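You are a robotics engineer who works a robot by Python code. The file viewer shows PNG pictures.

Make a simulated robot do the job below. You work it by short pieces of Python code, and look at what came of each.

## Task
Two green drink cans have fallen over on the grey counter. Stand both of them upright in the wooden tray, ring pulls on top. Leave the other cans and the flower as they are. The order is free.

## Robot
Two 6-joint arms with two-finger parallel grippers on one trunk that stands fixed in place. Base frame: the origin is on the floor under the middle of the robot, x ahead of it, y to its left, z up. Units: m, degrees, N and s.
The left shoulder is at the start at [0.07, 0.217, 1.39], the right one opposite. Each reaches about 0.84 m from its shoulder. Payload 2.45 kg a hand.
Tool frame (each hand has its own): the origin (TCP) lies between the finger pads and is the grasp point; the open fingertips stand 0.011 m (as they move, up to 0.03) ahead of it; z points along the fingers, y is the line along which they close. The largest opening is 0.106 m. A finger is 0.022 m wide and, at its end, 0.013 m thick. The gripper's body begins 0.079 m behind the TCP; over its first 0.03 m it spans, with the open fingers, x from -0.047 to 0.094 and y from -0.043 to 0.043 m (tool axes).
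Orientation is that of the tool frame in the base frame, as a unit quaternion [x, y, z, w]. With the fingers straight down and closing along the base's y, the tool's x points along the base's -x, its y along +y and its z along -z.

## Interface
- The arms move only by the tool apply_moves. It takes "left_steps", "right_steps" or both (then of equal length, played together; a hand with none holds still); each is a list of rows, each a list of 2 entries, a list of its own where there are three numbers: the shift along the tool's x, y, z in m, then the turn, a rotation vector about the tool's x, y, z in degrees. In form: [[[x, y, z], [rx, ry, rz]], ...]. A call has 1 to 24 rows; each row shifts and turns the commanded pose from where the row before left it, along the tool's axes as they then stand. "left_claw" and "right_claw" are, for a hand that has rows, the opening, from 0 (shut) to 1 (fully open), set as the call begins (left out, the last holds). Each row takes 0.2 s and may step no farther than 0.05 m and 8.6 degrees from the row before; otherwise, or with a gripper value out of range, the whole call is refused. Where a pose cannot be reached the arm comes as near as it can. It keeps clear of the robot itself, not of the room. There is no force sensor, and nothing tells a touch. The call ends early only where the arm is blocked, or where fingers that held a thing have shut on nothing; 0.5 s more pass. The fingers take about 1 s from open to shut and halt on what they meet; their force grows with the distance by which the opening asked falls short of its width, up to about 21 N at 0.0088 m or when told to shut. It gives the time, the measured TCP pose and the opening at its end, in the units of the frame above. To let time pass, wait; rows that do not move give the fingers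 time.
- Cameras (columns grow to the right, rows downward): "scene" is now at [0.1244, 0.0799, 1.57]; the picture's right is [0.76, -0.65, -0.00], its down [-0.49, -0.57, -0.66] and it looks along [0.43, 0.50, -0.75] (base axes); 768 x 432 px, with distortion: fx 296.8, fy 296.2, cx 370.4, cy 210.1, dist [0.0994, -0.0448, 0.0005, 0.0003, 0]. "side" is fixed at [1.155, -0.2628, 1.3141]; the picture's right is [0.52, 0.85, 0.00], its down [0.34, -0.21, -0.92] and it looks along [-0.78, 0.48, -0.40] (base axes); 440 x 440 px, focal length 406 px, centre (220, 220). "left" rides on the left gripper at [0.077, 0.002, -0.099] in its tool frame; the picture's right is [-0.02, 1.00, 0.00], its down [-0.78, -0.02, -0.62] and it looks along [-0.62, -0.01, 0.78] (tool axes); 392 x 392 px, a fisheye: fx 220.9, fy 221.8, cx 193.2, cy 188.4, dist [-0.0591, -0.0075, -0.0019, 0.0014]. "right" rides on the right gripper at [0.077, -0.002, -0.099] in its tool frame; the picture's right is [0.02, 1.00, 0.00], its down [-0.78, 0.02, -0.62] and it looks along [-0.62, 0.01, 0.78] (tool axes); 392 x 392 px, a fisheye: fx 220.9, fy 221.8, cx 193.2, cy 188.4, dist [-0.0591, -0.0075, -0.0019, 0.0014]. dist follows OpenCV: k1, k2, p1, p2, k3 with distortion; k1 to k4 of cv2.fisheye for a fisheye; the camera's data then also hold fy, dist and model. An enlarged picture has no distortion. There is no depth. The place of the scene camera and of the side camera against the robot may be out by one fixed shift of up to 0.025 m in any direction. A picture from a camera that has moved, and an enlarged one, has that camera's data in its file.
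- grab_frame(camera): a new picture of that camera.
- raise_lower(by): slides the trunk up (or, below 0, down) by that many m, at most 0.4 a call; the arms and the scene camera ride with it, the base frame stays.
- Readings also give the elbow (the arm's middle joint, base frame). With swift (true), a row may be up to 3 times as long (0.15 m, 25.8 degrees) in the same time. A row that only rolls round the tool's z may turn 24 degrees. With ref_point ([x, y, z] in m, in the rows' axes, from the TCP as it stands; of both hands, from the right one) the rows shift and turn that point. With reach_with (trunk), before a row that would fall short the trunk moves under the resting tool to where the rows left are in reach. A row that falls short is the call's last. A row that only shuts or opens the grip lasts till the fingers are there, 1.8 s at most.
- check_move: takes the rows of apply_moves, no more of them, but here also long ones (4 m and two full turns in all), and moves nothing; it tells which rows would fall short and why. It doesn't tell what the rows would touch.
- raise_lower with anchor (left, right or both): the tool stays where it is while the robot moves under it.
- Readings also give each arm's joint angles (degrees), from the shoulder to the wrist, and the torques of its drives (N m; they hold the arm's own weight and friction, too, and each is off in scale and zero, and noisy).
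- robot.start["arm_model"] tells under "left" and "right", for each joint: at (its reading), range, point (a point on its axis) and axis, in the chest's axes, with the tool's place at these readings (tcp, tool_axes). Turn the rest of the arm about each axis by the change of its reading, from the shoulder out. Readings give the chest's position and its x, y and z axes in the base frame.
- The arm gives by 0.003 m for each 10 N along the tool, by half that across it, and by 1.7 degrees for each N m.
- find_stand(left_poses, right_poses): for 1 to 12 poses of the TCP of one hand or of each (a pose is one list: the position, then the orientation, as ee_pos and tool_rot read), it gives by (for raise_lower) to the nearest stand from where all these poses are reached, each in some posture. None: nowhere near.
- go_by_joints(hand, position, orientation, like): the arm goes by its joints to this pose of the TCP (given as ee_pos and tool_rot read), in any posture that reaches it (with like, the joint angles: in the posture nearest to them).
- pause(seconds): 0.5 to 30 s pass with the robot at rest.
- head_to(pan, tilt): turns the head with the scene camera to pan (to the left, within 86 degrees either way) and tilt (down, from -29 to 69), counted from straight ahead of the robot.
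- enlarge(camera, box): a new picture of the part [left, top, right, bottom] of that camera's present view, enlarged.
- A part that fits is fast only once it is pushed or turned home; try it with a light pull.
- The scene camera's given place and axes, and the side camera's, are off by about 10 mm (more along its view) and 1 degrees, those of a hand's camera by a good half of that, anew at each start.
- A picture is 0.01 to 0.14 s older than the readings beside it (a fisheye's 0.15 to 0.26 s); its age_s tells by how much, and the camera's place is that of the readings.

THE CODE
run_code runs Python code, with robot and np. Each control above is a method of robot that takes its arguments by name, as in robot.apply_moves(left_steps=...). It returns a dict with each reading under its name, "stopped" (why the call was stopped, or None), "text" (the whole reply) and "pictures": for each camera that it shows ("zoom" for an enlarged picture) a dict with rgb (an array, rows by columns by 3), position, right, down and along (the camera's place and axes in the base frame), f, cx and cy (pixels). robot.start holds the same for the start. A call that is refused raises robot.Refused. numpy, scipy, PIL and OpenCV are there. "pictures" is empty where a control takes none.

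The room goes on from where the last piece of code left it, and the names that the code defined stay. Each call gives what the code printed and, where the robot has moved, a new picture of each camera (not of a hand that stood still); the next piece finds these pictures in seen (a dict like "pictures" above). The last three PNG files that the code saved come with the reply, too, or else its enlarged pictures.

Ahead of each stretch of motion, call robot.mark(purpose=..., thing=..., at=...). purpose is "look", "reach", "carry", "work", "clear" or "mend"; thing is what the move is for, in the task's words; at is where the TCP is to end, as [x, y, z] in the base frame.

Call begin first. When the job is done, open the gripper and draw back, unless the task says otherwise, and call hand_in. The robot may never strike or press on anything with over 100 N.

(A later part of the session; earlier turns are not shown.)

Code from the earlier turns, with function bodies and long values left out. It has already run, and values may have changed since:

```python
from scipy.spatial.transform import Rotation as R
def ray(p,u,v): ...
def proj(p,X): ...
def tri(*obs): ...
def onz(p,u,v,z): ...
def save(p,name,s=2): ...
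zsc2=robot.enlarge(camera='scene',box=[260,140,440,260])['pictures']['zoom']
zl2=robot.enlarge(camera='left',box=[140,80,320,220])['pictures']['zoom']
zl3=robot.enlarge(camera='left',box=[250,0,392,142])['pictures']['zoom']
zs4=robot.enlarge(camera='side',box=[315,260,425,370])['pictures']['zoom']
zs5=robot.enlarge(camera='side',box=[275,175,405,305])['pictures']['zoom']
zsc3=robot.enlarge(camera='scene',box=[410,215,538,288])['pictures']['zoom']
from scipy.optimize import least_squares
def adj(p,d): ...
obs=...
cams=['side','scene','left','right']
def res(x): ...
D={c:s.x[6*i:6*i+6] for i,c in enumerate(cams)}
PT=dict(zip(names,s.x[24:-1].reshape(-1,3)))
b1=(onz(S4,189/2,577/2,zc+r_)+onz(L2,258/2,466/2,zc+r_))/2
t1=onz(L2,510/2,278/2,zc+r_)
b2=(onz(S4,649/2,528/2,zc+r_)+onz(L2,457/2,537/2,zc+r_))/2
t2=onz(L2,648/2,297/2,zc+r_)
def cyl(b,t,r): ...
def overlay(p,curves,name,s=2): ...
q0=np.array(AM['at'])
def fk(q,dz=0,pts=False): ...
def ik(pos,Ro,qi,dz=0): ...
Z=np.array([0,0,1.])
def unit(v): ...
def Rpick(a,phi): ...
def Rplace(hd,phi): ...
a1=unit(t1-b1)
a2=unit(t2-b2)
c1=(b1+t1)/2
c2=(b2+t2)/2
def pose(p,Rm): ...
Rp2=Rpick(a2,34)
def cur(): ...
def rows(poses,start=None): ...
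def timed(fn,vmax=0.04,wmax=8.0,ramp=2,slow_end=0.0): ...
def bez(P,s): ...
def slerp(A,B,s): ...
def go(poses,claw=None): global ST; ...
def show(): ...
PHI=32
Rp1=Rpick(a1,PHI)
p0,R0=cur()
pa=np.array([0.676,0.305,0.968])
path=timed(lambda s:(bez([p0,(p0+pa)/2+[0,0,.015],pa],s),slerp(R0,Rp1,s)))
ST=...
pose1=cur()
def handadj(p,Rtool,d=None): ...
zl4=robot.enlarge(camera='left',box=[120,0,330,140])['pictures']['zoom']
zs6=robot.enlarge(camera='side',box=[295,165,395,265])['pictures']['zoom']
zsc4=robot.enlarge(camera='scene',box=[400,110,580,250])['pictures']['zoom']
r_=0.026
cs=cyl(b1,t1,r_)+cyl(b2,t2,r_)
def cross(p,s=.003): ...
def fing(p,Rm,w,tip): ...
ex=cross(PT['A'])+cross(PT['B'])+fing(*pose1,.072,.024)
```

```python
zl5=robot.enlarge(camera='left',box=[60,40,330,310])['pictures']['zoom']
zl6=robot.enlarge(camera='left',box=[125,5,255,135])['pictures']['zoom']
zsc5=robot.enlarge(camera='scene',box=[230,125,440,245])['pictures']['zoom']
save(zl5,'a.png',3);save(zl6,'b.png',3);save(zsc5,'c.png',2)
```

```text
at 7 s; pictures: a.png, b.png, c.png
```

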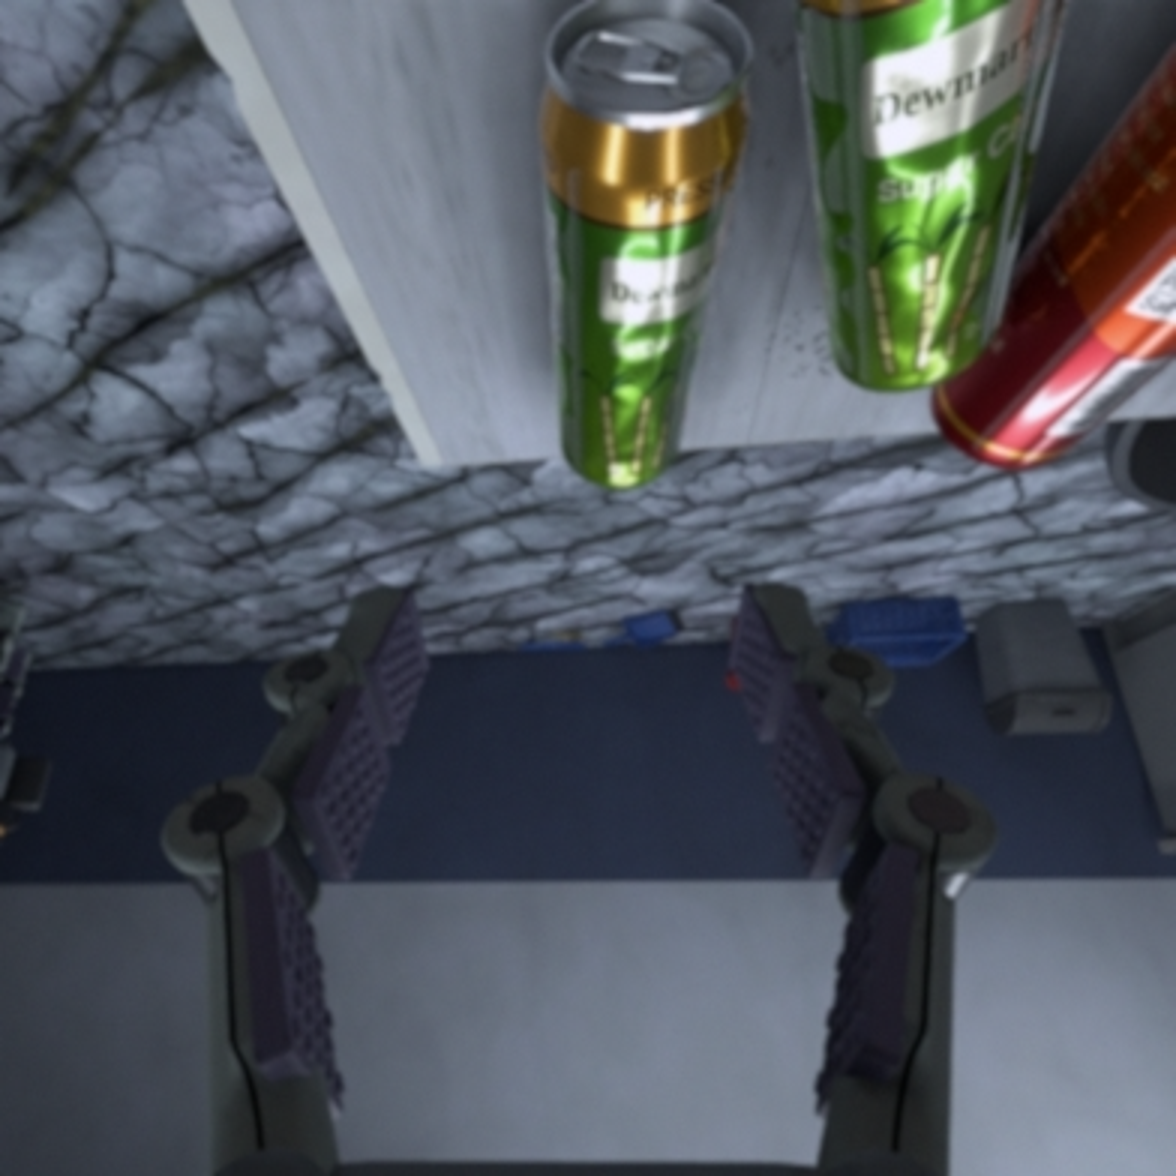

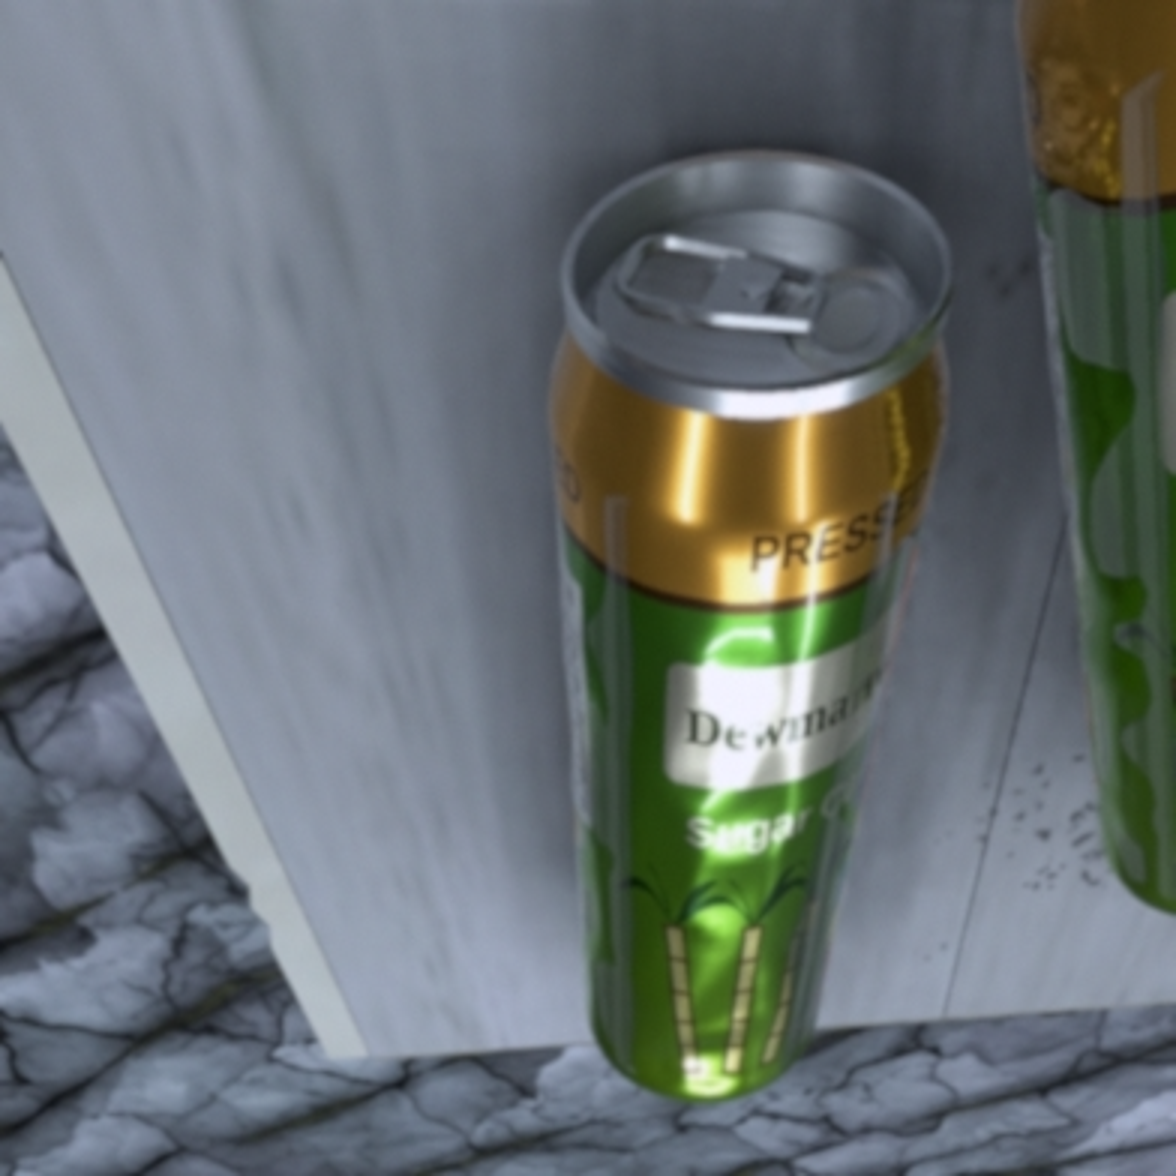

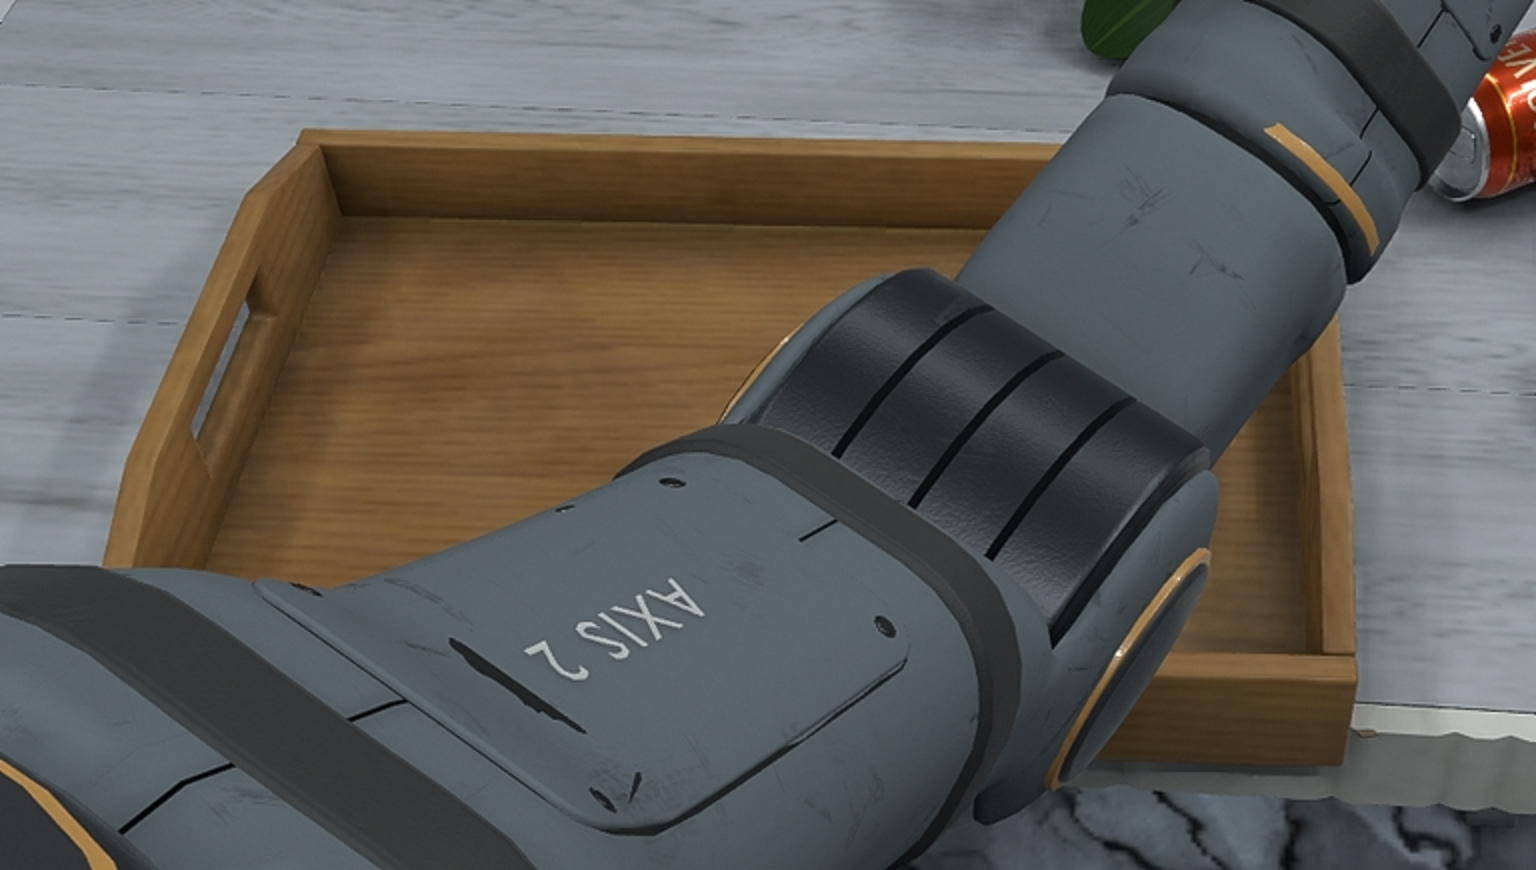

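```python
np.set_printoptions(precision=4)
obs2={k:list(v) for k,v in obs.items()}
obs2['A']+=[('left1',zl6,328/3,1058/3),('scene',zsc4,1170/2,768/2)]
obs2['B']+=[('left1',zl6,367/3,1055/3),('scene',zsc4,1163/2,745/2)]
obs2['C']+=[('scene',zsc4,1127/2,829/2)]
obs2['D']+=[('scene',zsc5,1358/2,681/2)]
obs2['E']+=[('scene',zsc5,1343/2,766/2)]
obs2['H']+=[('scene',zsc5,301/2,128/2)]
obs2['seam']=[('left1',zl6,945/3,1018/3),('side',zs4,483/2,835/2),('scene',zsc3,590,89)]
obs2['floor']=[('scene',zsc5,341/2,215/2),('scene',zsc2,169,223),('side',zs5,645/2,242/2)]
obs2['t1']=[('left1',zl6,756/3,262/3),('scene',zsc4,681/2,482/2),('left',zl2,510/2,278/2)]
obs2['t2']=[('scene',zsc4,578/2,398/2),('left',zl2,648/2,297/2)]
obs2['cane1']=[('left1',zl6,676/3,927/3),('side',zs4,178/2,348/2),('scene',zsc4,907/2,470/2)]
obs2['cane2']=[('left1',zl6,753/3,928/3),('side',zs4,238/2,358/2)]
obs2['cane3']=[('left1',zl5,877/3,267/3),('side',zs4,497/2,319/2)]
names=list(obs2);N=len(names)
X0=np.array([tri(*[(p,u,v) for c,p,u,v in obs2[n]])[0] for n in names])
def camadj(c,p,d):return handadj(p,pose1[1],d['left']) if c=='left1' else adj(p,d[c])
def res(x):
    d={c:x[6*i:6*i+6] for i,c in enumerate(cams)};X=x[24:24+3*N].reshape(-1,3);zc,kx,y1,z1,y2,z2,tip=x[24+3*N:]
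    r=[]
    for n,Xi in zip(names,X):
        for c,p,u,v in obs2[n]:
            sg=0.004 if c=='left1' else 0.002
            if n in('t1','t2'):sg*=2
            r+=list((proj(camadj(c,p,d),Xi)[0]-[u,v])/p['f']/sg)
    for c in cams:
        sp,sr=(0.014,0.8) if c in('side','scene') else (0.004,0.5)
        r+=list(d[c][:3]/sp)+list(d[c][3:]/np.radians(sr))
    for n in ['A','B','E','G','seam']: r.append((X[names.index(n),2]-zc)/0.001)
    r.append((X[names.index('D'),2]-X[names.index('F'),2])/0.001)
    r.append((X[names.index('H'),2]-X[names.index('F'),2])/0.001)
    r+=list((proj(adj(zs5,d['side']),[0.6416,0.2173+0.053,1.0533-0.011])[0]-[311/2,149/2])/zs5['f']/0.004)
    T=lambda v:pose1[0]+pose1[1]@np.array(v)
    Sd=adj(zs6,d['side']);Ld=camadj('left1',zl5,d)
    for v,uv in(((-kx,-y1,z1),(200,400)),((-kx,y1,z1),(681,460)),((-kx,-y2,z2),(183,545)),((-kx,y2,z2),(657,610)),((0,-.036,tip),(221,706)),((0,.036,tip),(570,760))):
        r+=list((proj(Sd,T(v))[0]-np.array(uv)/2)/Sd['f']/0.002)
    for v,uv in(((kx,-y1,z1),(219,811)),((kx,y1,z1),(938,810)),((kx,-y2,z2),(306,668)),((kx,y2,z2),(851,663)),((.011,-.0365,tip),(410,588)),((.011,.0365,tip),(746,586))):
        r+=list((proj(Ld,T(v))[0]-np.array(uv)/3)/Ld['f']/0.012)
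    r.append((kx-.012)/.001)
    return np.array(r)
s=least_squares(res,np.r_[np.zeros(24),X0.ravel(),0.8,.012,.048,-.035,.048,-.005,.024])
D={c:s.x[6*i:6*i+6] for i,c in enumerate(cams)}
for c in cams:print(c,D[c][:3],np.degrees(D[c][3:]))
PT=dict(zip(names,s.x[24:24+3*N].reshape(-1,3)));print(PT);zc=s.x[24+3*N];print(s.x[24+3*N:],'cost',s.cost, np.sqrt(np.diag(np.linalg.inv(s.jac.T@s.jac)))[-13:],np.abs(s.fun).max())
S4=adj(zs4,D['side']);L2=adj(zl2,D['left']);L6=handadj(zl6,pose1[1]);L5=handadj(zl5,pose1[1]);SC4=adj(zsc4,D['scene'])
za=zc+0.026
print('b1',onz(S4,189/2,577/2,za),onz(L2,258/2,466/2,za),'t1',onz(L2,510/2,278/2,za),onz(L6,756/3,262/3,za),onz(SC4,681/2,482/2,za))
print('b2',onz(S4,649/2,528/2,za),onz(L2,457/2,537/2,za),'t2',onz(L2,648/2,297/2,za),onz(SC4,578/2,398/2,za))
print('diam',np.linalg.norm(onz(S4,71/2,555/2,za)-onz(S4,311/2,575/2,za)),np.linalg.norm(onz(L6,549/3,400/3,za)-onz(L6,947/3,400/3,za)))
```

```text
side [-0.0194  0.0095 -0.0112] [ 0.6595 -0.1777 -0.1761]
scene [-0.0023  0.0127 -0.009 ] [0.0214 0.4278 0.5046]
left [-0.0023  0.001  -0.0026] [-0.2559 -0.5325  0.3051]
right [-0.004   0.0017 -0.0014] [-0.0677  0.2757  0.5187]
{'A': array([0.7045, 0.1429, 0.8046]), 'B': array([0.7121, 0.1503, 0.8045]), 'C': array([0.7035, 0.1429, 0.7659]), 'D': array([0.4714, 0.3534, 0.8481]), 'E': array([0.4728, 0.3537, 0.8046]), 'F': array([0.6522, 0.5499, 0.848 ]), 'G': array([0.6528, 0.5496, 0.8047]), 'H': array([0.3594, 0.8219, 0.848 ]), 'seam': array([0.822 , 0.2597, 0.805 ]), 'floor': array([0.3595, 0.8065, 0.8142]), 't1': array([0.6652, 0.342 , 0.8302]), 't2': array([0.6744, 0.4026, 0.8284]), 'cane1': array([0.7101, 0.2772, 0.856 ]), 'cane2': array([0.7208, 0.2858, 0.8563]), 'cane3': array([0.7387, 0.3561, 0.8532])}
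[ 0.8047  0.0122  0.0492 -0.0437  0.0484 -0.0118  0.0197] cost 14.3572774306834 [0.0013 0.0015 0.002  0.0015 0.0013 0.0021 0.0021 0.0008 0.0008 0.0019 0.0008 0.0019 0.002 ] 2.232650326323789
b1 [0.7501 0.2424 0.8307] [0.7527 0.24   0.8307] t1 [0.6649 0.3417 0.8307] [0.6652 0.3422 0.8307] [0.6639 0.3423 0.8307]
b2 [0.7925 0.3468 0.8307] [0.7971 0.3449 0.8307] t2 [0.6736 0.4012 0.8307] [0.6723 0.402  0.8307]
diam 0.052960953341070004 0.052609121511647365
at 7 s; pictures: none, as the robot has not moved
```

```python
za=0.831
b1=np.array([.7513,.2412,za]);t1=np.array([.665,.342,za]);b2=np.array([.7940,.3462,za]);t2=np.array([.6732,.4016,za])
a1=unit(t1-b1);a2=unit(t2-b2);c1=(b1+t1)/2;c2=(b2+t2)/2;print(np.linalg.norm(t1-b1),np.linalg.norm(t2-b2))
Rp1=Rpick(a1,PHI);g1=c1-0.009*Rp1[:,2];pre=g1+0.052*Z+0.012*a1
p0,R0=cur()
robot.mark(purpose='reach',thing='first green drink can',at=[float(x) for x in g1])
go(timed(lambda s:(bez([p0,pre+.03*Z+.007*a1,pre],s),slerp(R0,Rp1,s)),vmax=.03))
print(pre,g1,np.degrees(R.from_matrix(cur()[1].T@Rp1).as_rotvec()))
pl=robot.grab_frame(camera='left')['pictures']['left'];zz=robot.enlarge(camera='side',box=[285,220,415,350])['pictures']['zoom']
cs=cyl(b1,t1,.0263)+cyl(b2,t2,.0263);ex=fing(*cur(),.072,.02)+fing(g1,Rp1,.072,.02)
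overlay(handadj(pl,cur()[1]),cs+ex,'a.png');overlay(adj(zz,D['side']),cs+ex,'b.png')
```

```text
0.1326963827690868 0.13289770502156914
{'stopped': None, 't': 8.5, 'left_ee_pos': [0.6959, 0.3043, 0.8893], 'left_tool_rot': [0.401, 0.873, -0.116, 0.251], 'left_grip_width': 0.0721, 'left_joint angles': [50.5, 19.3, 0.0, 50.4, 40.5, -86.2, -59.8], 'left_joint torques': [19.96, 5.03, 1.52, 5.29, 0.41, 0.32, -0.32], 'chest position': [0.005, 0.0011, 1.1917]}
[0.6972 0.3043 0.8906] [0.705  0.2952 0.8386] [-0.0233  0.114   0.0961]
at 8 s; pictures: scene, left, side, a.png, b.png
```

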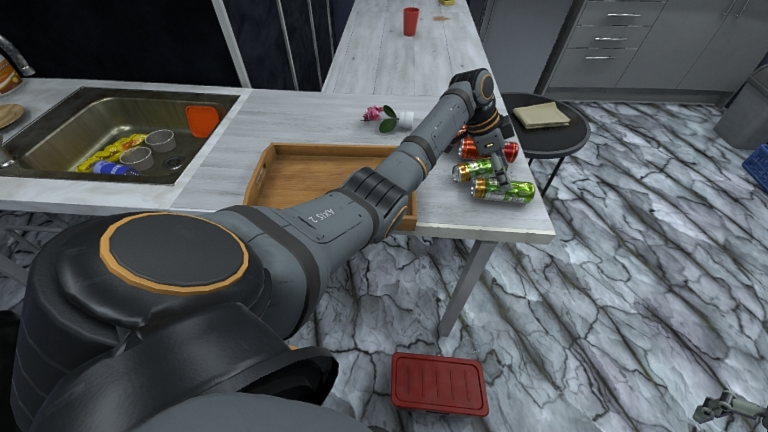

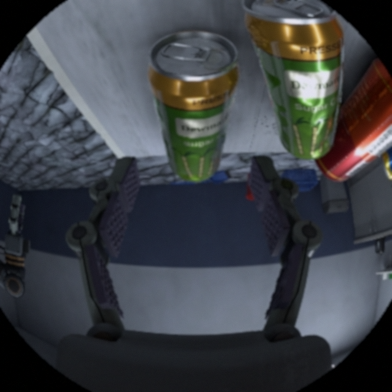

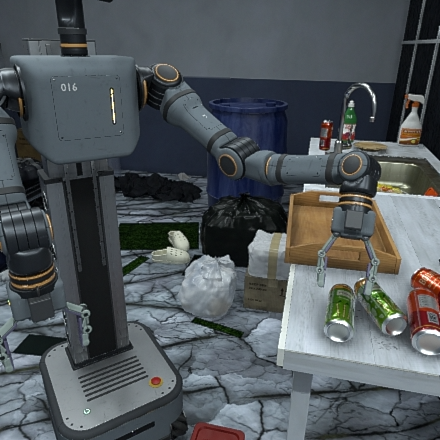

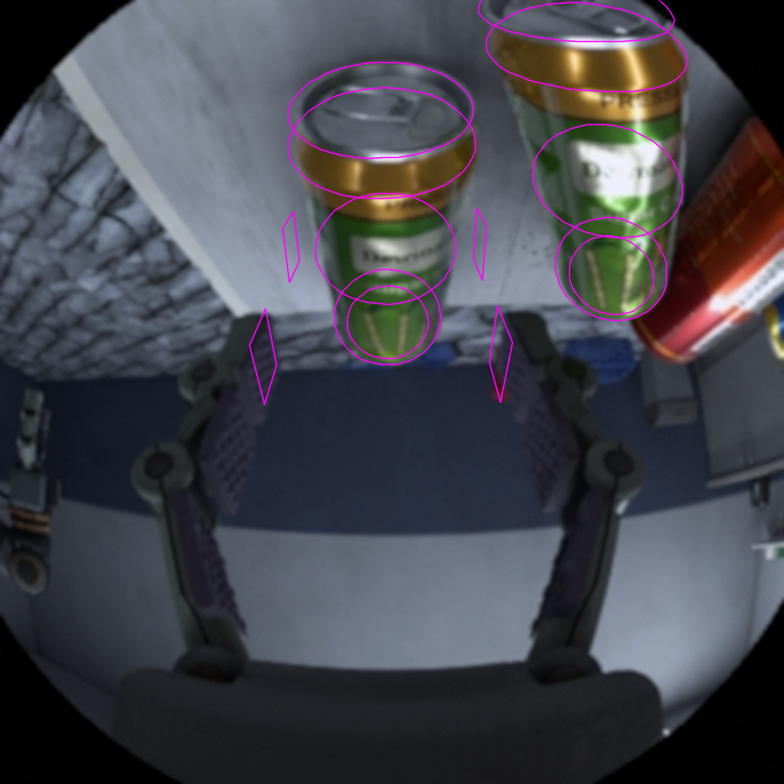

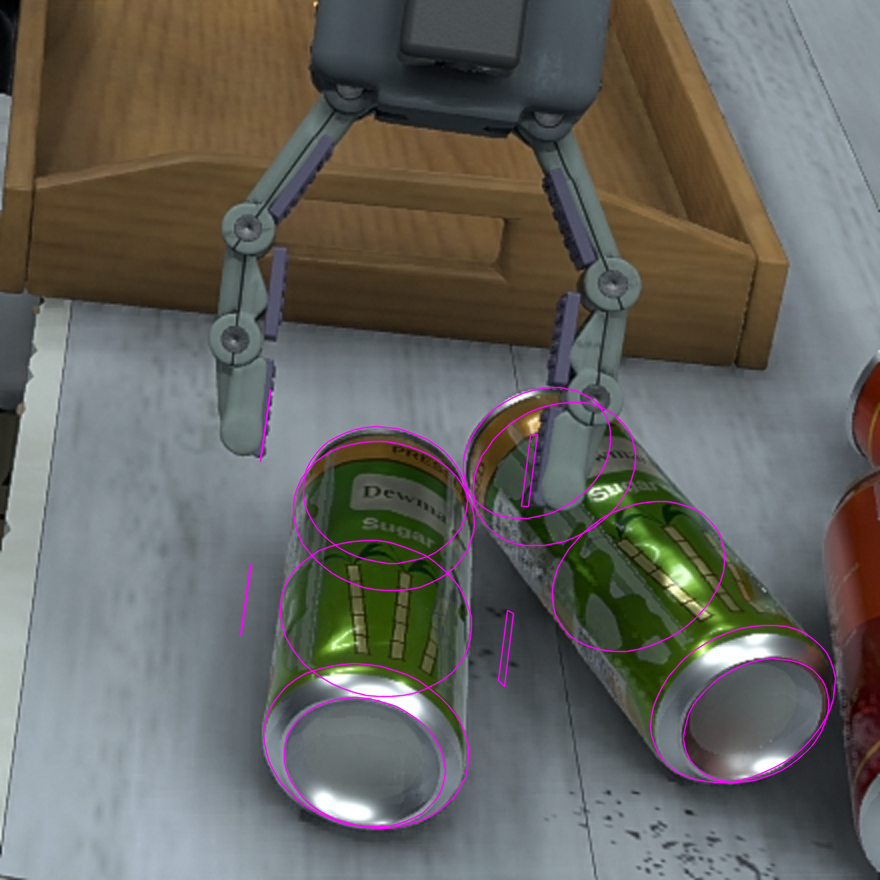

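```python
g1=c1-0.002*a1-0.009*Rp1[:,2]
p0,R0=cur()
robot.mark(purpose='reach',thing='first green drink can',at=[float(x) for x in g1])
go(timed(lambda s:(bez([p0,g1+.025*Z+.002*a1,g1],s),slerp(R0,Rp1,s)),vmax=.018),claw=0.63)
print(g1)
if not ST['stopped']:
    ST=robot.apply_moves(left_steps=[[[0,0,0],[0,0,0]]],left_claw=0.0);show()
grasp1=cur()
zz=robot.enlarge(camera='side',box=[285,220,415,350])['pictures']['zoom']
overlay(adj(zz,D['side']),cs,'b.png')
```

```text
{'stopped': None, 't': 9.8, 'left_ee_pos': [0.7062, 0.2923, 0.8383], 'left_tool_rot': [0.402, 0.873, -0.117, 0.25], 'left_grip_width': 0.0669, 'left_joint angles': [52.8, 16.6, 0.0, 38.1, 38.9, -77.6, -65.2], 'left_joint torques': [20.23, 4.06, 1.33, 5.75, 0.43, 0.21, -0.32], 'chest position': [0.0052, 0.0011, 1.1917]}
[0.7063 0.2937 0.8386]
{'stopped': None, 't': 11.0, 'left_ee_pos': [0.706, 0.2919, 0.8384], 'left_tool_rot': [0.403, 0.873, -0.116, 0.249], 'left_grip_width': 0.0521, 'left_joint angles': [52.9, 16.5, 0.0, 38.0, 38.6, -77.5, -65.2], 'left_joint torques': [20.45, 5.65, 1.52, 4.82, 0.13, 0.47, -0.4], 'chest position': [0.0047, 0.0007, 1.1917]}
at 11 s; pictures: scene, left, side, b.png
```

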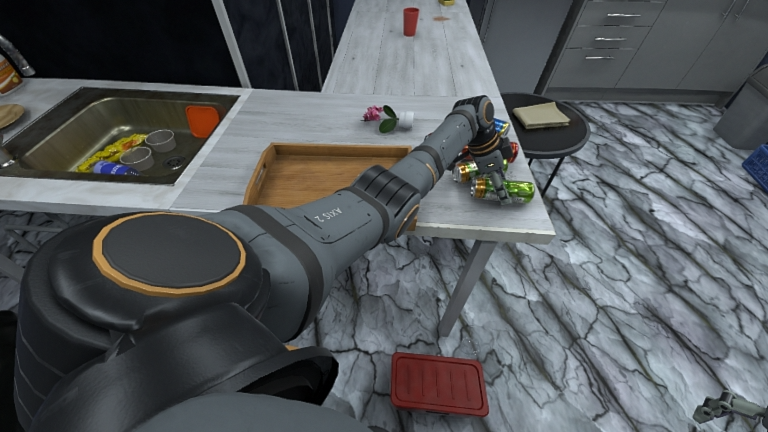

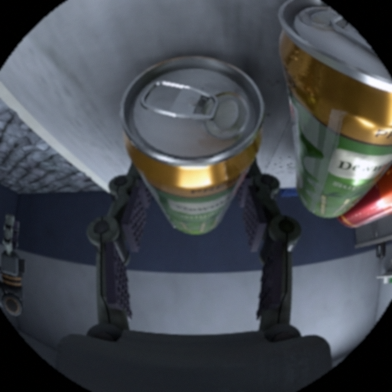

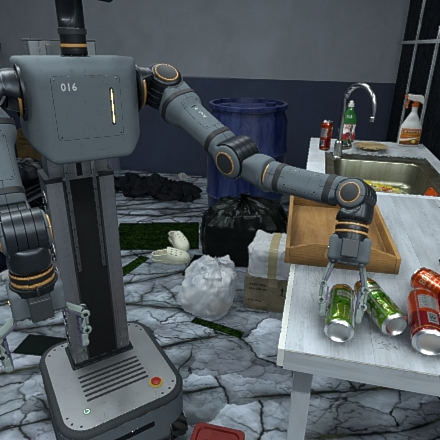

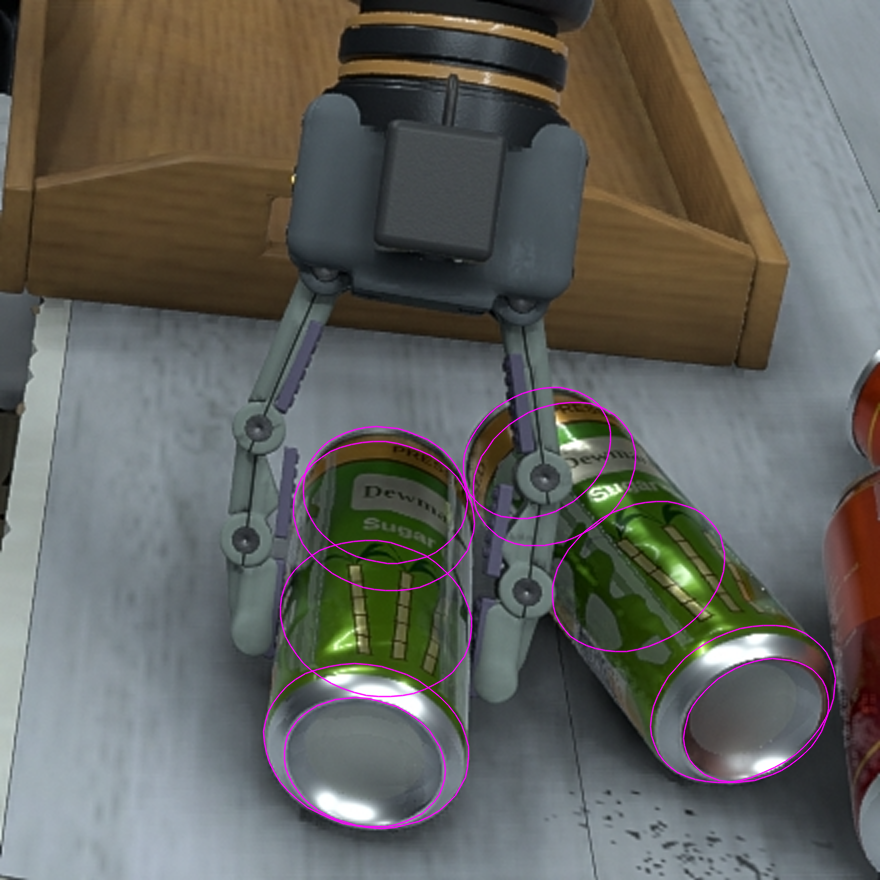

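```python
Lg1=seen['left']
TU=unit((PT['H']-PT['F'])*[1,1,0]);TV=unit((PT['F']-PT['D'])*[1,1,0]);TO=PT['D']*[1,1,0];ZF=0.8142;DZ=-0.198
def sm(x):x=float(np.clip(x,0,1));return x*x*(3-2*x)
def place_pose(grasp,b,a,spot,hd,dz):
    bt=grasp[1].T@(b-grasp[0]);at=grasp[1].T@a
    Rq=Rplace(hd,PHI);w=np.cross(Rq@at,Z);Rq=R.from_rotvec(w).as_matrix()@Rq
    return spot+[0,0,ZF+dz]-Rq@bt,Rq,bt,at
def report(path,bt=None,at=None):
    q=ST['left_joint angles']
    for p,Rm in path:
        q,e=ik(p,Rm,q,DZ);pts=fk(q,DZ,True)[2];t=''
        if bt is not None:
            C=np.vstack(cyl(p+Rm@bt,p+Rm@(bt+.133*at),.0263));u=(C-TO)@TU
            t='can low %.3f u %.3f..%.3f'%(C[:,2].min(),u.min(),u.max())
        print(p.round(3),q.round(),round(e,3),'elbow z %.2f'%pts[3,2],t)
spot1=TO+0.205*TU+0.15*TV
pp,Rq1,bt1,at1=place_pose(grasp1,b1,a1,spot1,86,0.02);print(spot1,pp,bt1,at1)
p0,R0=cur()
ctrl=[p0,p0+.13*Z-.015*R0[:,1],p0*.75+pp*.25+[0,0,.135],p0*.25+pp*.75+[0,0,.085],pp+.09*Z,pp]
path=timed(lambda s:(bez(ctrl,s),slerp(R0,Rq1,sm((s-.07)/.8))),vmax=.04,ramp=3)
print(len(path));report(path,bt1,at1);print(robot.check_move(left_steps=rows(path))['text'])
```

```text
[0.4228 0.6033 0.    ] [0.4208 0.596  0.9022] [-0.0538  0.0016  0.0422] [ 0.8491 -0.0027 -0.5282]
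19
[0.705 0.291 0.849] [ 53.  17.   0.  38.  38. -79. -65.] 0.0 elbow z 1.05 can low 0.816 u -0.283..-0.146
[0.701 0.292 0.871] [ 52.  17.   0.  44.  39. -82. -62.] 0.0 elbow z 1.04 can low 0.837 u -0.280..-0.143
[0.692 0.299 0.901] [ 51.  19.   0.  52.  39. -88. -59.] 0.0 elbow z 1.04 can low 0.867 u -0.269..-0.131
[0.674 0.317 0.93 ] [ 51.  20.   0.  58.  36. -96. -59.] 0.0 elbow z 1.04 can low 0.890 u -0.244..-0.105
[0.655 0.337 0.947] [  51.   21.    0.   63.   31. -103.  -61.] 0.0 elbow z 1.04 can low 0.900 u -0.215..-0.075
[0.637 0.358 0.957] [  51.   22.    0.   67.   25. -108.  -65.] 0.0 elbow z 1.04 can low 0.905 u -0.187..-0.048
[0.62  0.377 0.963] [  50.   22.    0.   70.   19. -112.  -70.] 0.0 elbow z 1.04 can low 0.906 u -0.159..-0.022
[0.602 0.397 0.968] [  48.   23.    0.   74.   13. -115.  -75.] 0.001 elbow z 1.03 can low 0.906 u -0.130..0.003
[0.584 0.417 0.971] [  46.   24.    0.   77.    7. -115.  -81.] 0.012 elbow z 1.02 can low 0.906 u -0.099..0.028
[0.566 0.437 0.973] [  43.   25.    0.   80.    1. -115.  -87.] 0.018 elbow z 1.01 can low 0.904 u -0.068..0.051
[0.548 0.457 0.974] [  39.   26.    0.   85.   -4. -115.  -93.] 0.019 elbow z 1.00 can low 0.903 u -0.037..0.074
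[0.53  0.478 0.974] [  34.   28.    0.   90.   -9. -115.  -98.] 0.015 elbow z 0.99 can low 0.902 u -0.004..0.096
[0.51  0.499 0.973] [  29.   30.    0.   95.  -12. -115. -102.] 0.007 elbow z 0.98 can low 0.900 u 0.030..0.119
[0.49  0.522 0.971] [  23.   34.    0.  100.  -14. -114. -105.] 0.0 elbow z 0.98 can low 0.899 u 0.066..0.143
[0.467 0.546 0.966] [  15.   40.    0.  104.  -13. -111. -104.] 0.0 elbow z 0.98 can low 0.895 u 0.105..0.169
[0.443 0.572 0.955] [   6.   48.    0.  107.   -9. -106.  -99.] 0.0 elbow z 1.00 can low 0.886 u 0.146..0.201
[0.426 0.59  0.934] [  -1.   55.    0.  107.   -4. -103.  -92.] 0.0 elbow z 1.02 can low 0.866 u 0.172..0.224
[0.421 0.596 0.913] [  -4.   54.    0.  105.   -4. -100.  -90.] 0.0 elbow z 1.02 can low 0.845 u 0.179..0.231
[0.421 0.596 0.902] [ -4.  52.   0. 104.  -6. -99. -90.] 0.0 elbow z 1.01 can low 0.834 u 0.179..0.232
left hand would fall short: row 8, 9, 10, 11, 12, 13 (row 8: joint 5 at its end (1 is at the shoulder); short by 0.004 m and 1.0 degrees; another posture of the arm reaches the last pose; with reach_with the robot looks for a place from which the rows are in reach)
at 11 s; pictures: scene, side
```

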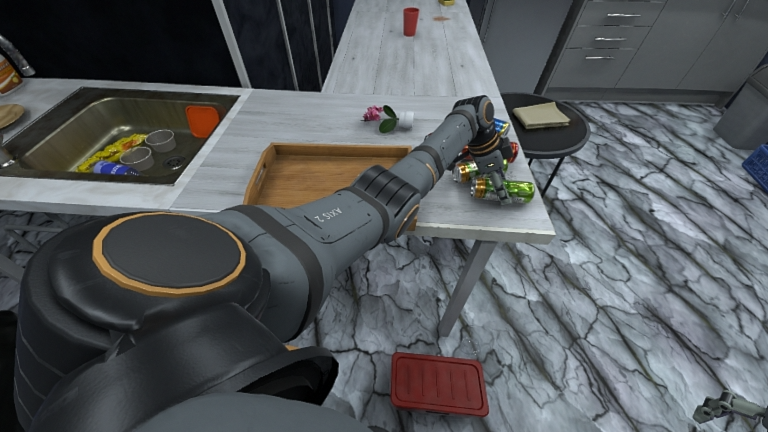

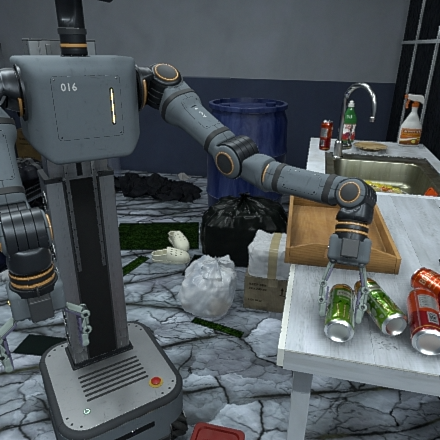

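```python
def turn(A,B,t,lean):
    ax=np.array([np.sin(np.radians(10)),-np.cos(np.radians(10)),0])
    return R.from_rotvec(ax*np.radians(lean)*4*t*(1-t)).as_matrix()@slerp(A,B,t)
pp,Rq1,bt1,at1=place_pose(grasp1,b1,a1,spot1,82,0.02)
ctrl=[p0,p0+.13*Z-.015*R0[:,1],p0*.75+pp*.25+[0.015,0.015,.135],p0*.25+pp*.75+[0.015,0.015,.08],pp+.085*Z,pp]
path=timed(lambda s:(bez(ctrl,s),turn(R0,Rq1,sm((s-.07)/.76),20)),vmax=.04,ramp=3)
print(len(path));report(path,bt1,at1);print(robot.check_move(left_steps=rows(path))['text'])
print('end wall top',tri((adj(zs5,D['side']),262/2,466/2),(adj(zl3,D['left']),295/2,398/2)))
```

```text
20
[0.705 0.291 0.85 ] [ 53.  17.   0.  39.  38. -79. -65.] 0.0 elbow z 1.05 can low 0.816 u -0.283..-0.146
[0.702 0.293 0.872] [ 52.  17.   0.  44.  39. -83. -62.] 0.0 elbow z 1.04 can low 0.838 u -0.280..-0.143
[0.693 0.301 0.903] [ 51.  19.   0.  53.  39. -88. -59.] 0.0 elbow z 1.04 can low 0.868 u -0.268..-0.130
[0.678 0.32  0.929] [ 47.  21.   0.  64.  37. -92. -60.] 0.0 elbow z 1.02 can low 0.892 u -0.244..-0.106
[0.664 0.339 0.944] [ 44.  23.   0.  73.  34. -94. -61.] 0.0 elbow z 1.01 can low 0.902 u -0.221..-0.082
[0.65  0.358 0.953] [ 40.  25.   0.  80.  30. -96. -64.] 0.0 elbow z 1.01 can low 0.907 u -0.198..-0.058
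[0.635 0.377 0.96 ] [ 37.  26.   0.  86.  25. -97. -66.] 0.0 elbow z 1.00 can low 0.909 u -0.173..-0.033
[0.619 0.396 0.964] [ 35.  28.   0.  91.  20. -99. -69.] 0.0 elbow z 0.99 can low 0.910 u -0.148..-0.009
[0.603 0.415 0.968] [  32.   29.    0.   95.   14. -100.  -72.] 0.0 elbow z 0.99 can low 0.909 u -0.120..0.016
[0.586 0.435 0.97 ] [  30.   30.    0.   98.    9. -102.  -76.] 0.0 elbow z 0.98 can low 0.908 u -0.092..0.040
[0.569 0.454 0.971] [  27.   31.    0.  100.    3. -103.  -81.] 0.0 elbow z 0.98 can low 0.905 u -0.062..0.063
[0.552 0.473 0.972] [  25.   31.    0.  102.   -2. -104.  -85.] 0.0 elbow z 0.97 can low 0.903 u -0.032..0.084
[0.534 0.491 0.971] [  23.   33.    0.  103.   -7. -105.  -90.] 0.0 elbow z 0.97 can low 0.900 u -0.001..0.104
[0.516 0.51  0.97 ] [  20.   35.    0.  104.  -10. -105.  -95.] 0.0 elbow z 0.97 can low 0.898 u 0.031..0.124
[0.497 0.529 0.968] [  16.   37.    0.  105.  -13. -105.  -99.] 0.0 elbow z 0.97 can low 0.896 u 0.064..0.143
[0.476 0.549 0.964] [  11.   42.    0.  106.  -12. -104. -102.] 0.0 elbow z 0.98 can low 0.893 u 0.101..0.165
[0.448 0.573 0.953] [   3.   51.    0.  108.   -7. -103.  -99.] 0.0 elbow z 1.01 can low 0.885 u 0.143..0.196
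[0.428 0.591 0.934] [ -6.  60.   0. 109.   1. -99. -89.] 0.0 elbow z 1.04 can low 0.866 u 0.170..0.223
[0.421 0.596 0.913] [ -8.  60.   0. 108.   1. -97. -87.] 0.0 elbow z 1.04 can low 0.845 u 0.179..0.231
[0.42  0.596 0.902] [ -8.  58.   0. 107.  -1. -95. -87.] 0.0 elbow z 1.03 can low 0.834 u 0.179..0.232
every row is in reach
end wall top (array([0.5125, 0.4015, 0.8632]), [0.002281807861545066, 0.0022818078615449377])
at 11 s; pictures: scene, side
```

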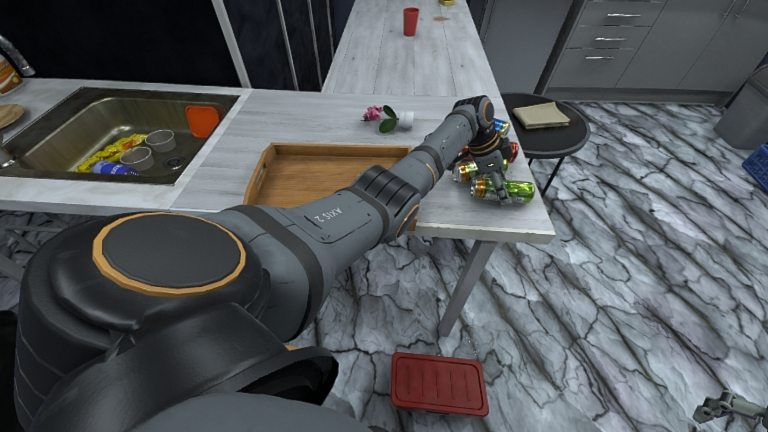

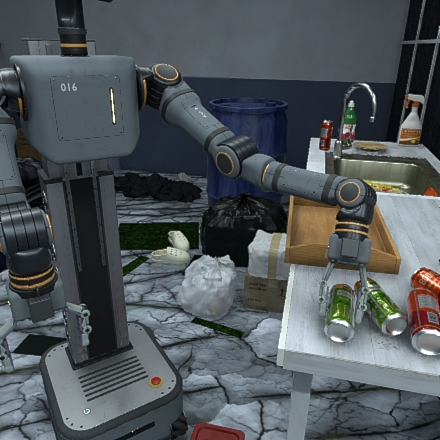

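```python
pp,Rq1,bt1,at1=place_pose(grasp1,b1,a1,spot1,85,0.018)
ctrl=[p0,p0+.13*Z-.015*R0[:,1],p0*.75+pp*.25+[0.015,0.015,.135],p0*.25+pp*.75+[0.015,0.015,.08],pp+.085*Z,pp]
path=timed(lambda s:(bez(ctrl,s),turn(R0,Rq1,sm((s-.07)/.76),19)),vmax=.04,ramp=3)
robot.mark(purpose='carry',thing='first green drink can',at=[float(x) for x in pp-.018*Z])
go(path)
def canchk(bt,at,box,Lg):
    p,Rm=cur();print('bottom',p+Rm@bt,'axis',Rm@at)
    zz=robot.enlarge(camera='side',box=box)['pictures']['zoom']
    b=p+Rm@bt;cs=cyl(b,p+Rm@(bt+.133*at),.0263)
    overlay(adj(zz,D['side']),cs,'a.png')
    pl=robot.grab_frame(camera='left')['pictures']['left']
    save(np.hstack([Lg['rgb'][30:280,70:320],pl['rgb'][30:280,70:320]]),'b.png',3)
    return zz
zz=canchk(bt1,at1,[285,140,395,250],Lg1)
```

```text
{'stopped': None, 't': 16.2, 'left_ee_pos': [0.4202, 0.5971, 0.9012], 'left_tool_rot': [0.644, 0.592, 0.355, -0.33], 'left_grip_width': 0.0521, 'left_joint angles': [-5.6, 54.2, 0.0, 105.6, -4.4, -98.5, -89.0], 'left_joint torques': [10.83, 14.14, 1.66, 2.24, -2.07, -0.2, -0.43], 'chest position': [0.0025, 0.0018, 1.1905]}
bottom [0.4221 0.6042 0.8332] axis [0.0022 0.0021 1.    ]
at 16 s; pictures: scene, left, side, a.png, b.png
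```

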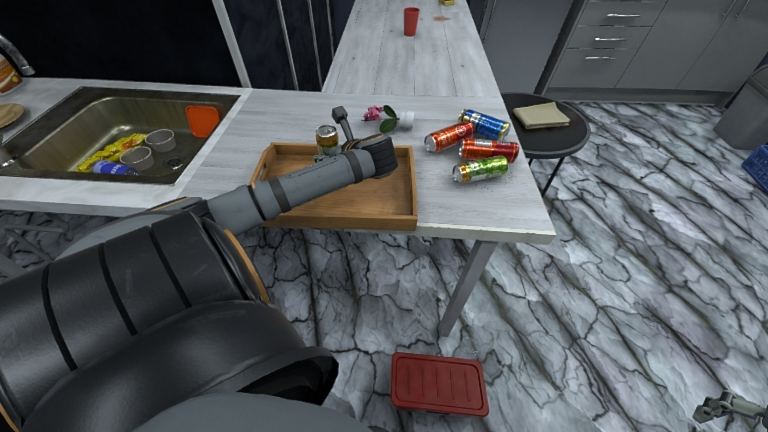

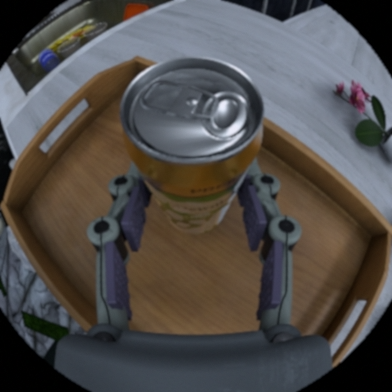

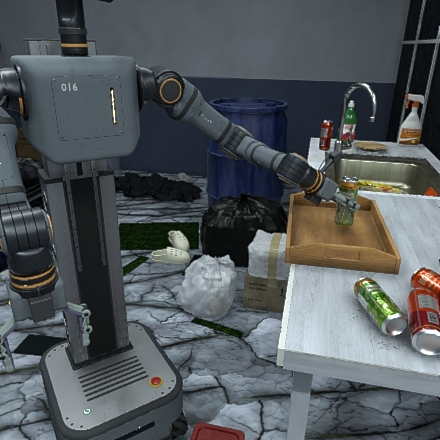

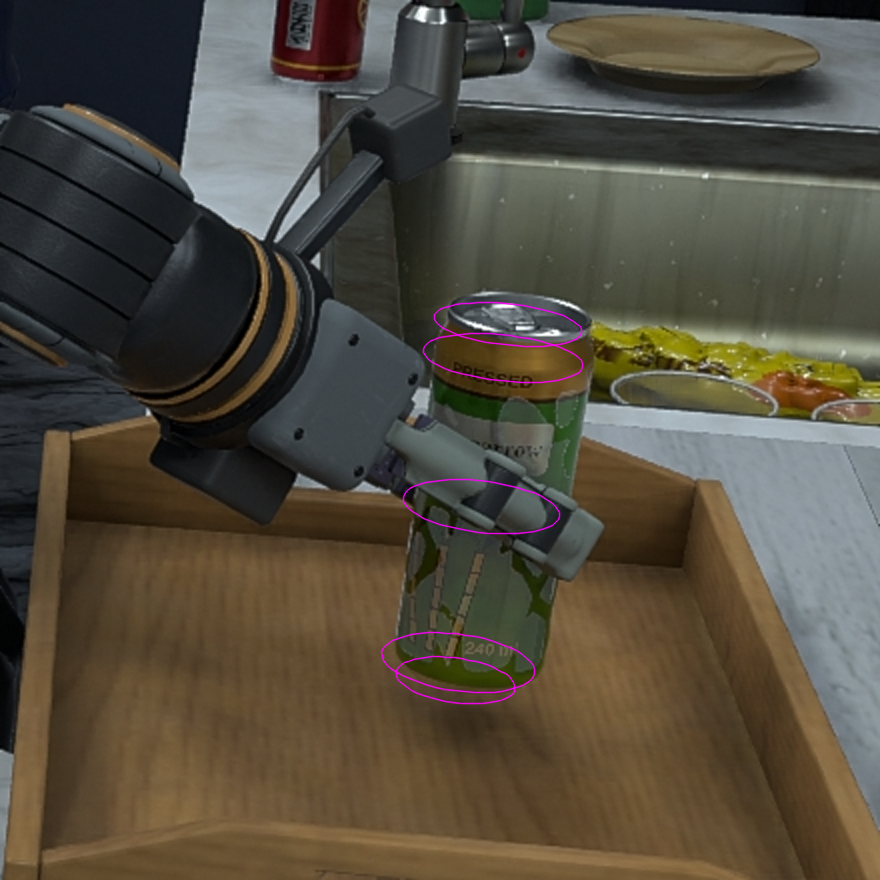

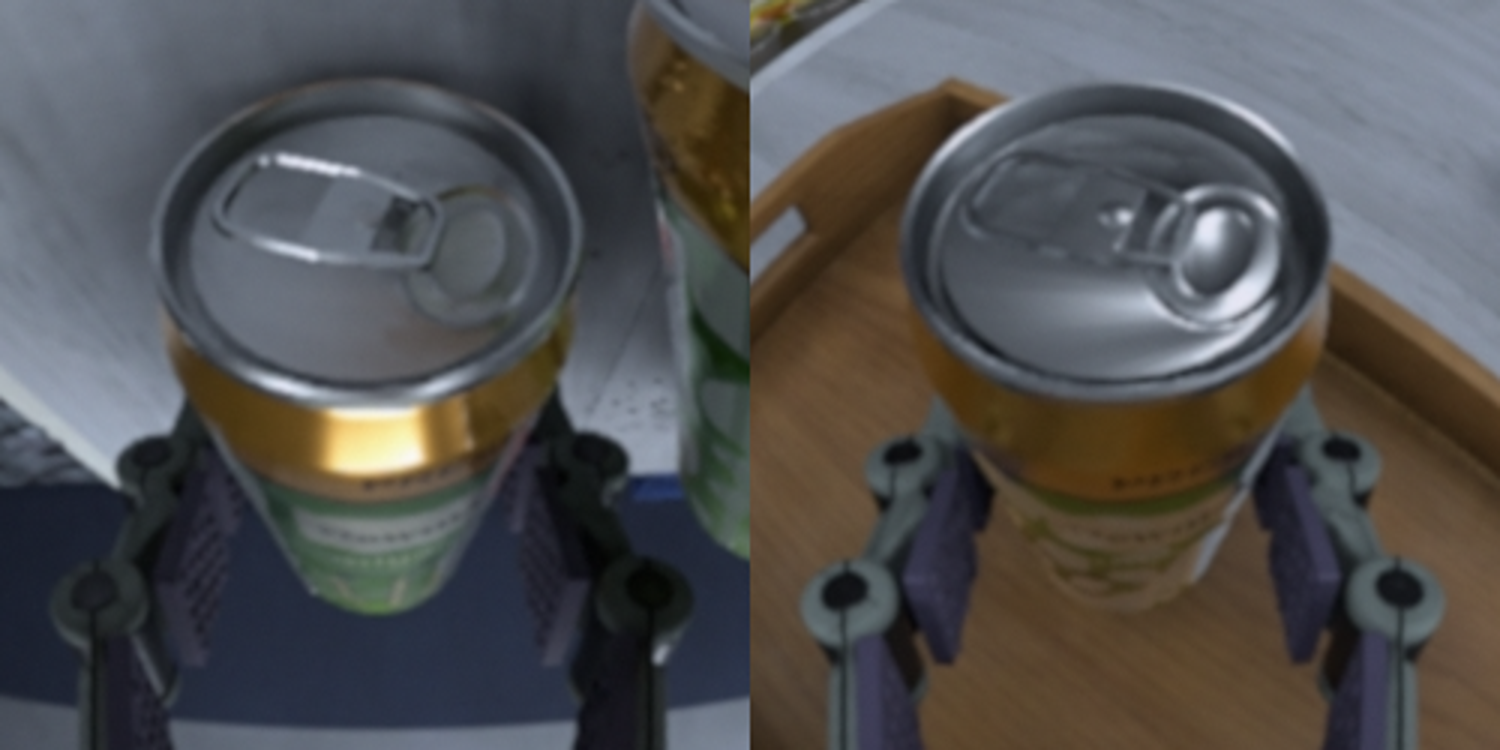

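```python
pl=robot.grab_frame(camera='left')['pictures']['left'];PL=handadj(pl,cur()[1])
I_=PT['D']+PT['H']-PT['F']
def seg(a,b):return np.linspace(a,b,30)
tr=[seg(PT['D'],PT['F']),seg(PT['F'],PT['H']),seg(PT['H'],I_),seg(I_,PT['D'])]
f0=PT['floor'];tr+=[seg(f0,f0-.378*TU),seg(f0,f0-.245*TV),seg(f0-.378*TU,f0-.378*TU-.245*TV),seg(f0-.245*TV,f0-.378*TU-.245*TV)]
p,Rm=cur()
overlay(PL,tr+cyl(p+Rm@bt1,p+Rm@(bt1+.133*at1),.0263),'a.png',3)
z7=robot.enlarge(camera='scene',box=[250,100,430,230])['pictures']['zoom']
overlay(adj(z7,D['scene']),tr+cyl(p+Rm@bt1,p+Rm@(bt1+.133*at1),.0263),'b.png',2)
```

```text
at 16 s; pictures: a.png, b.png
```

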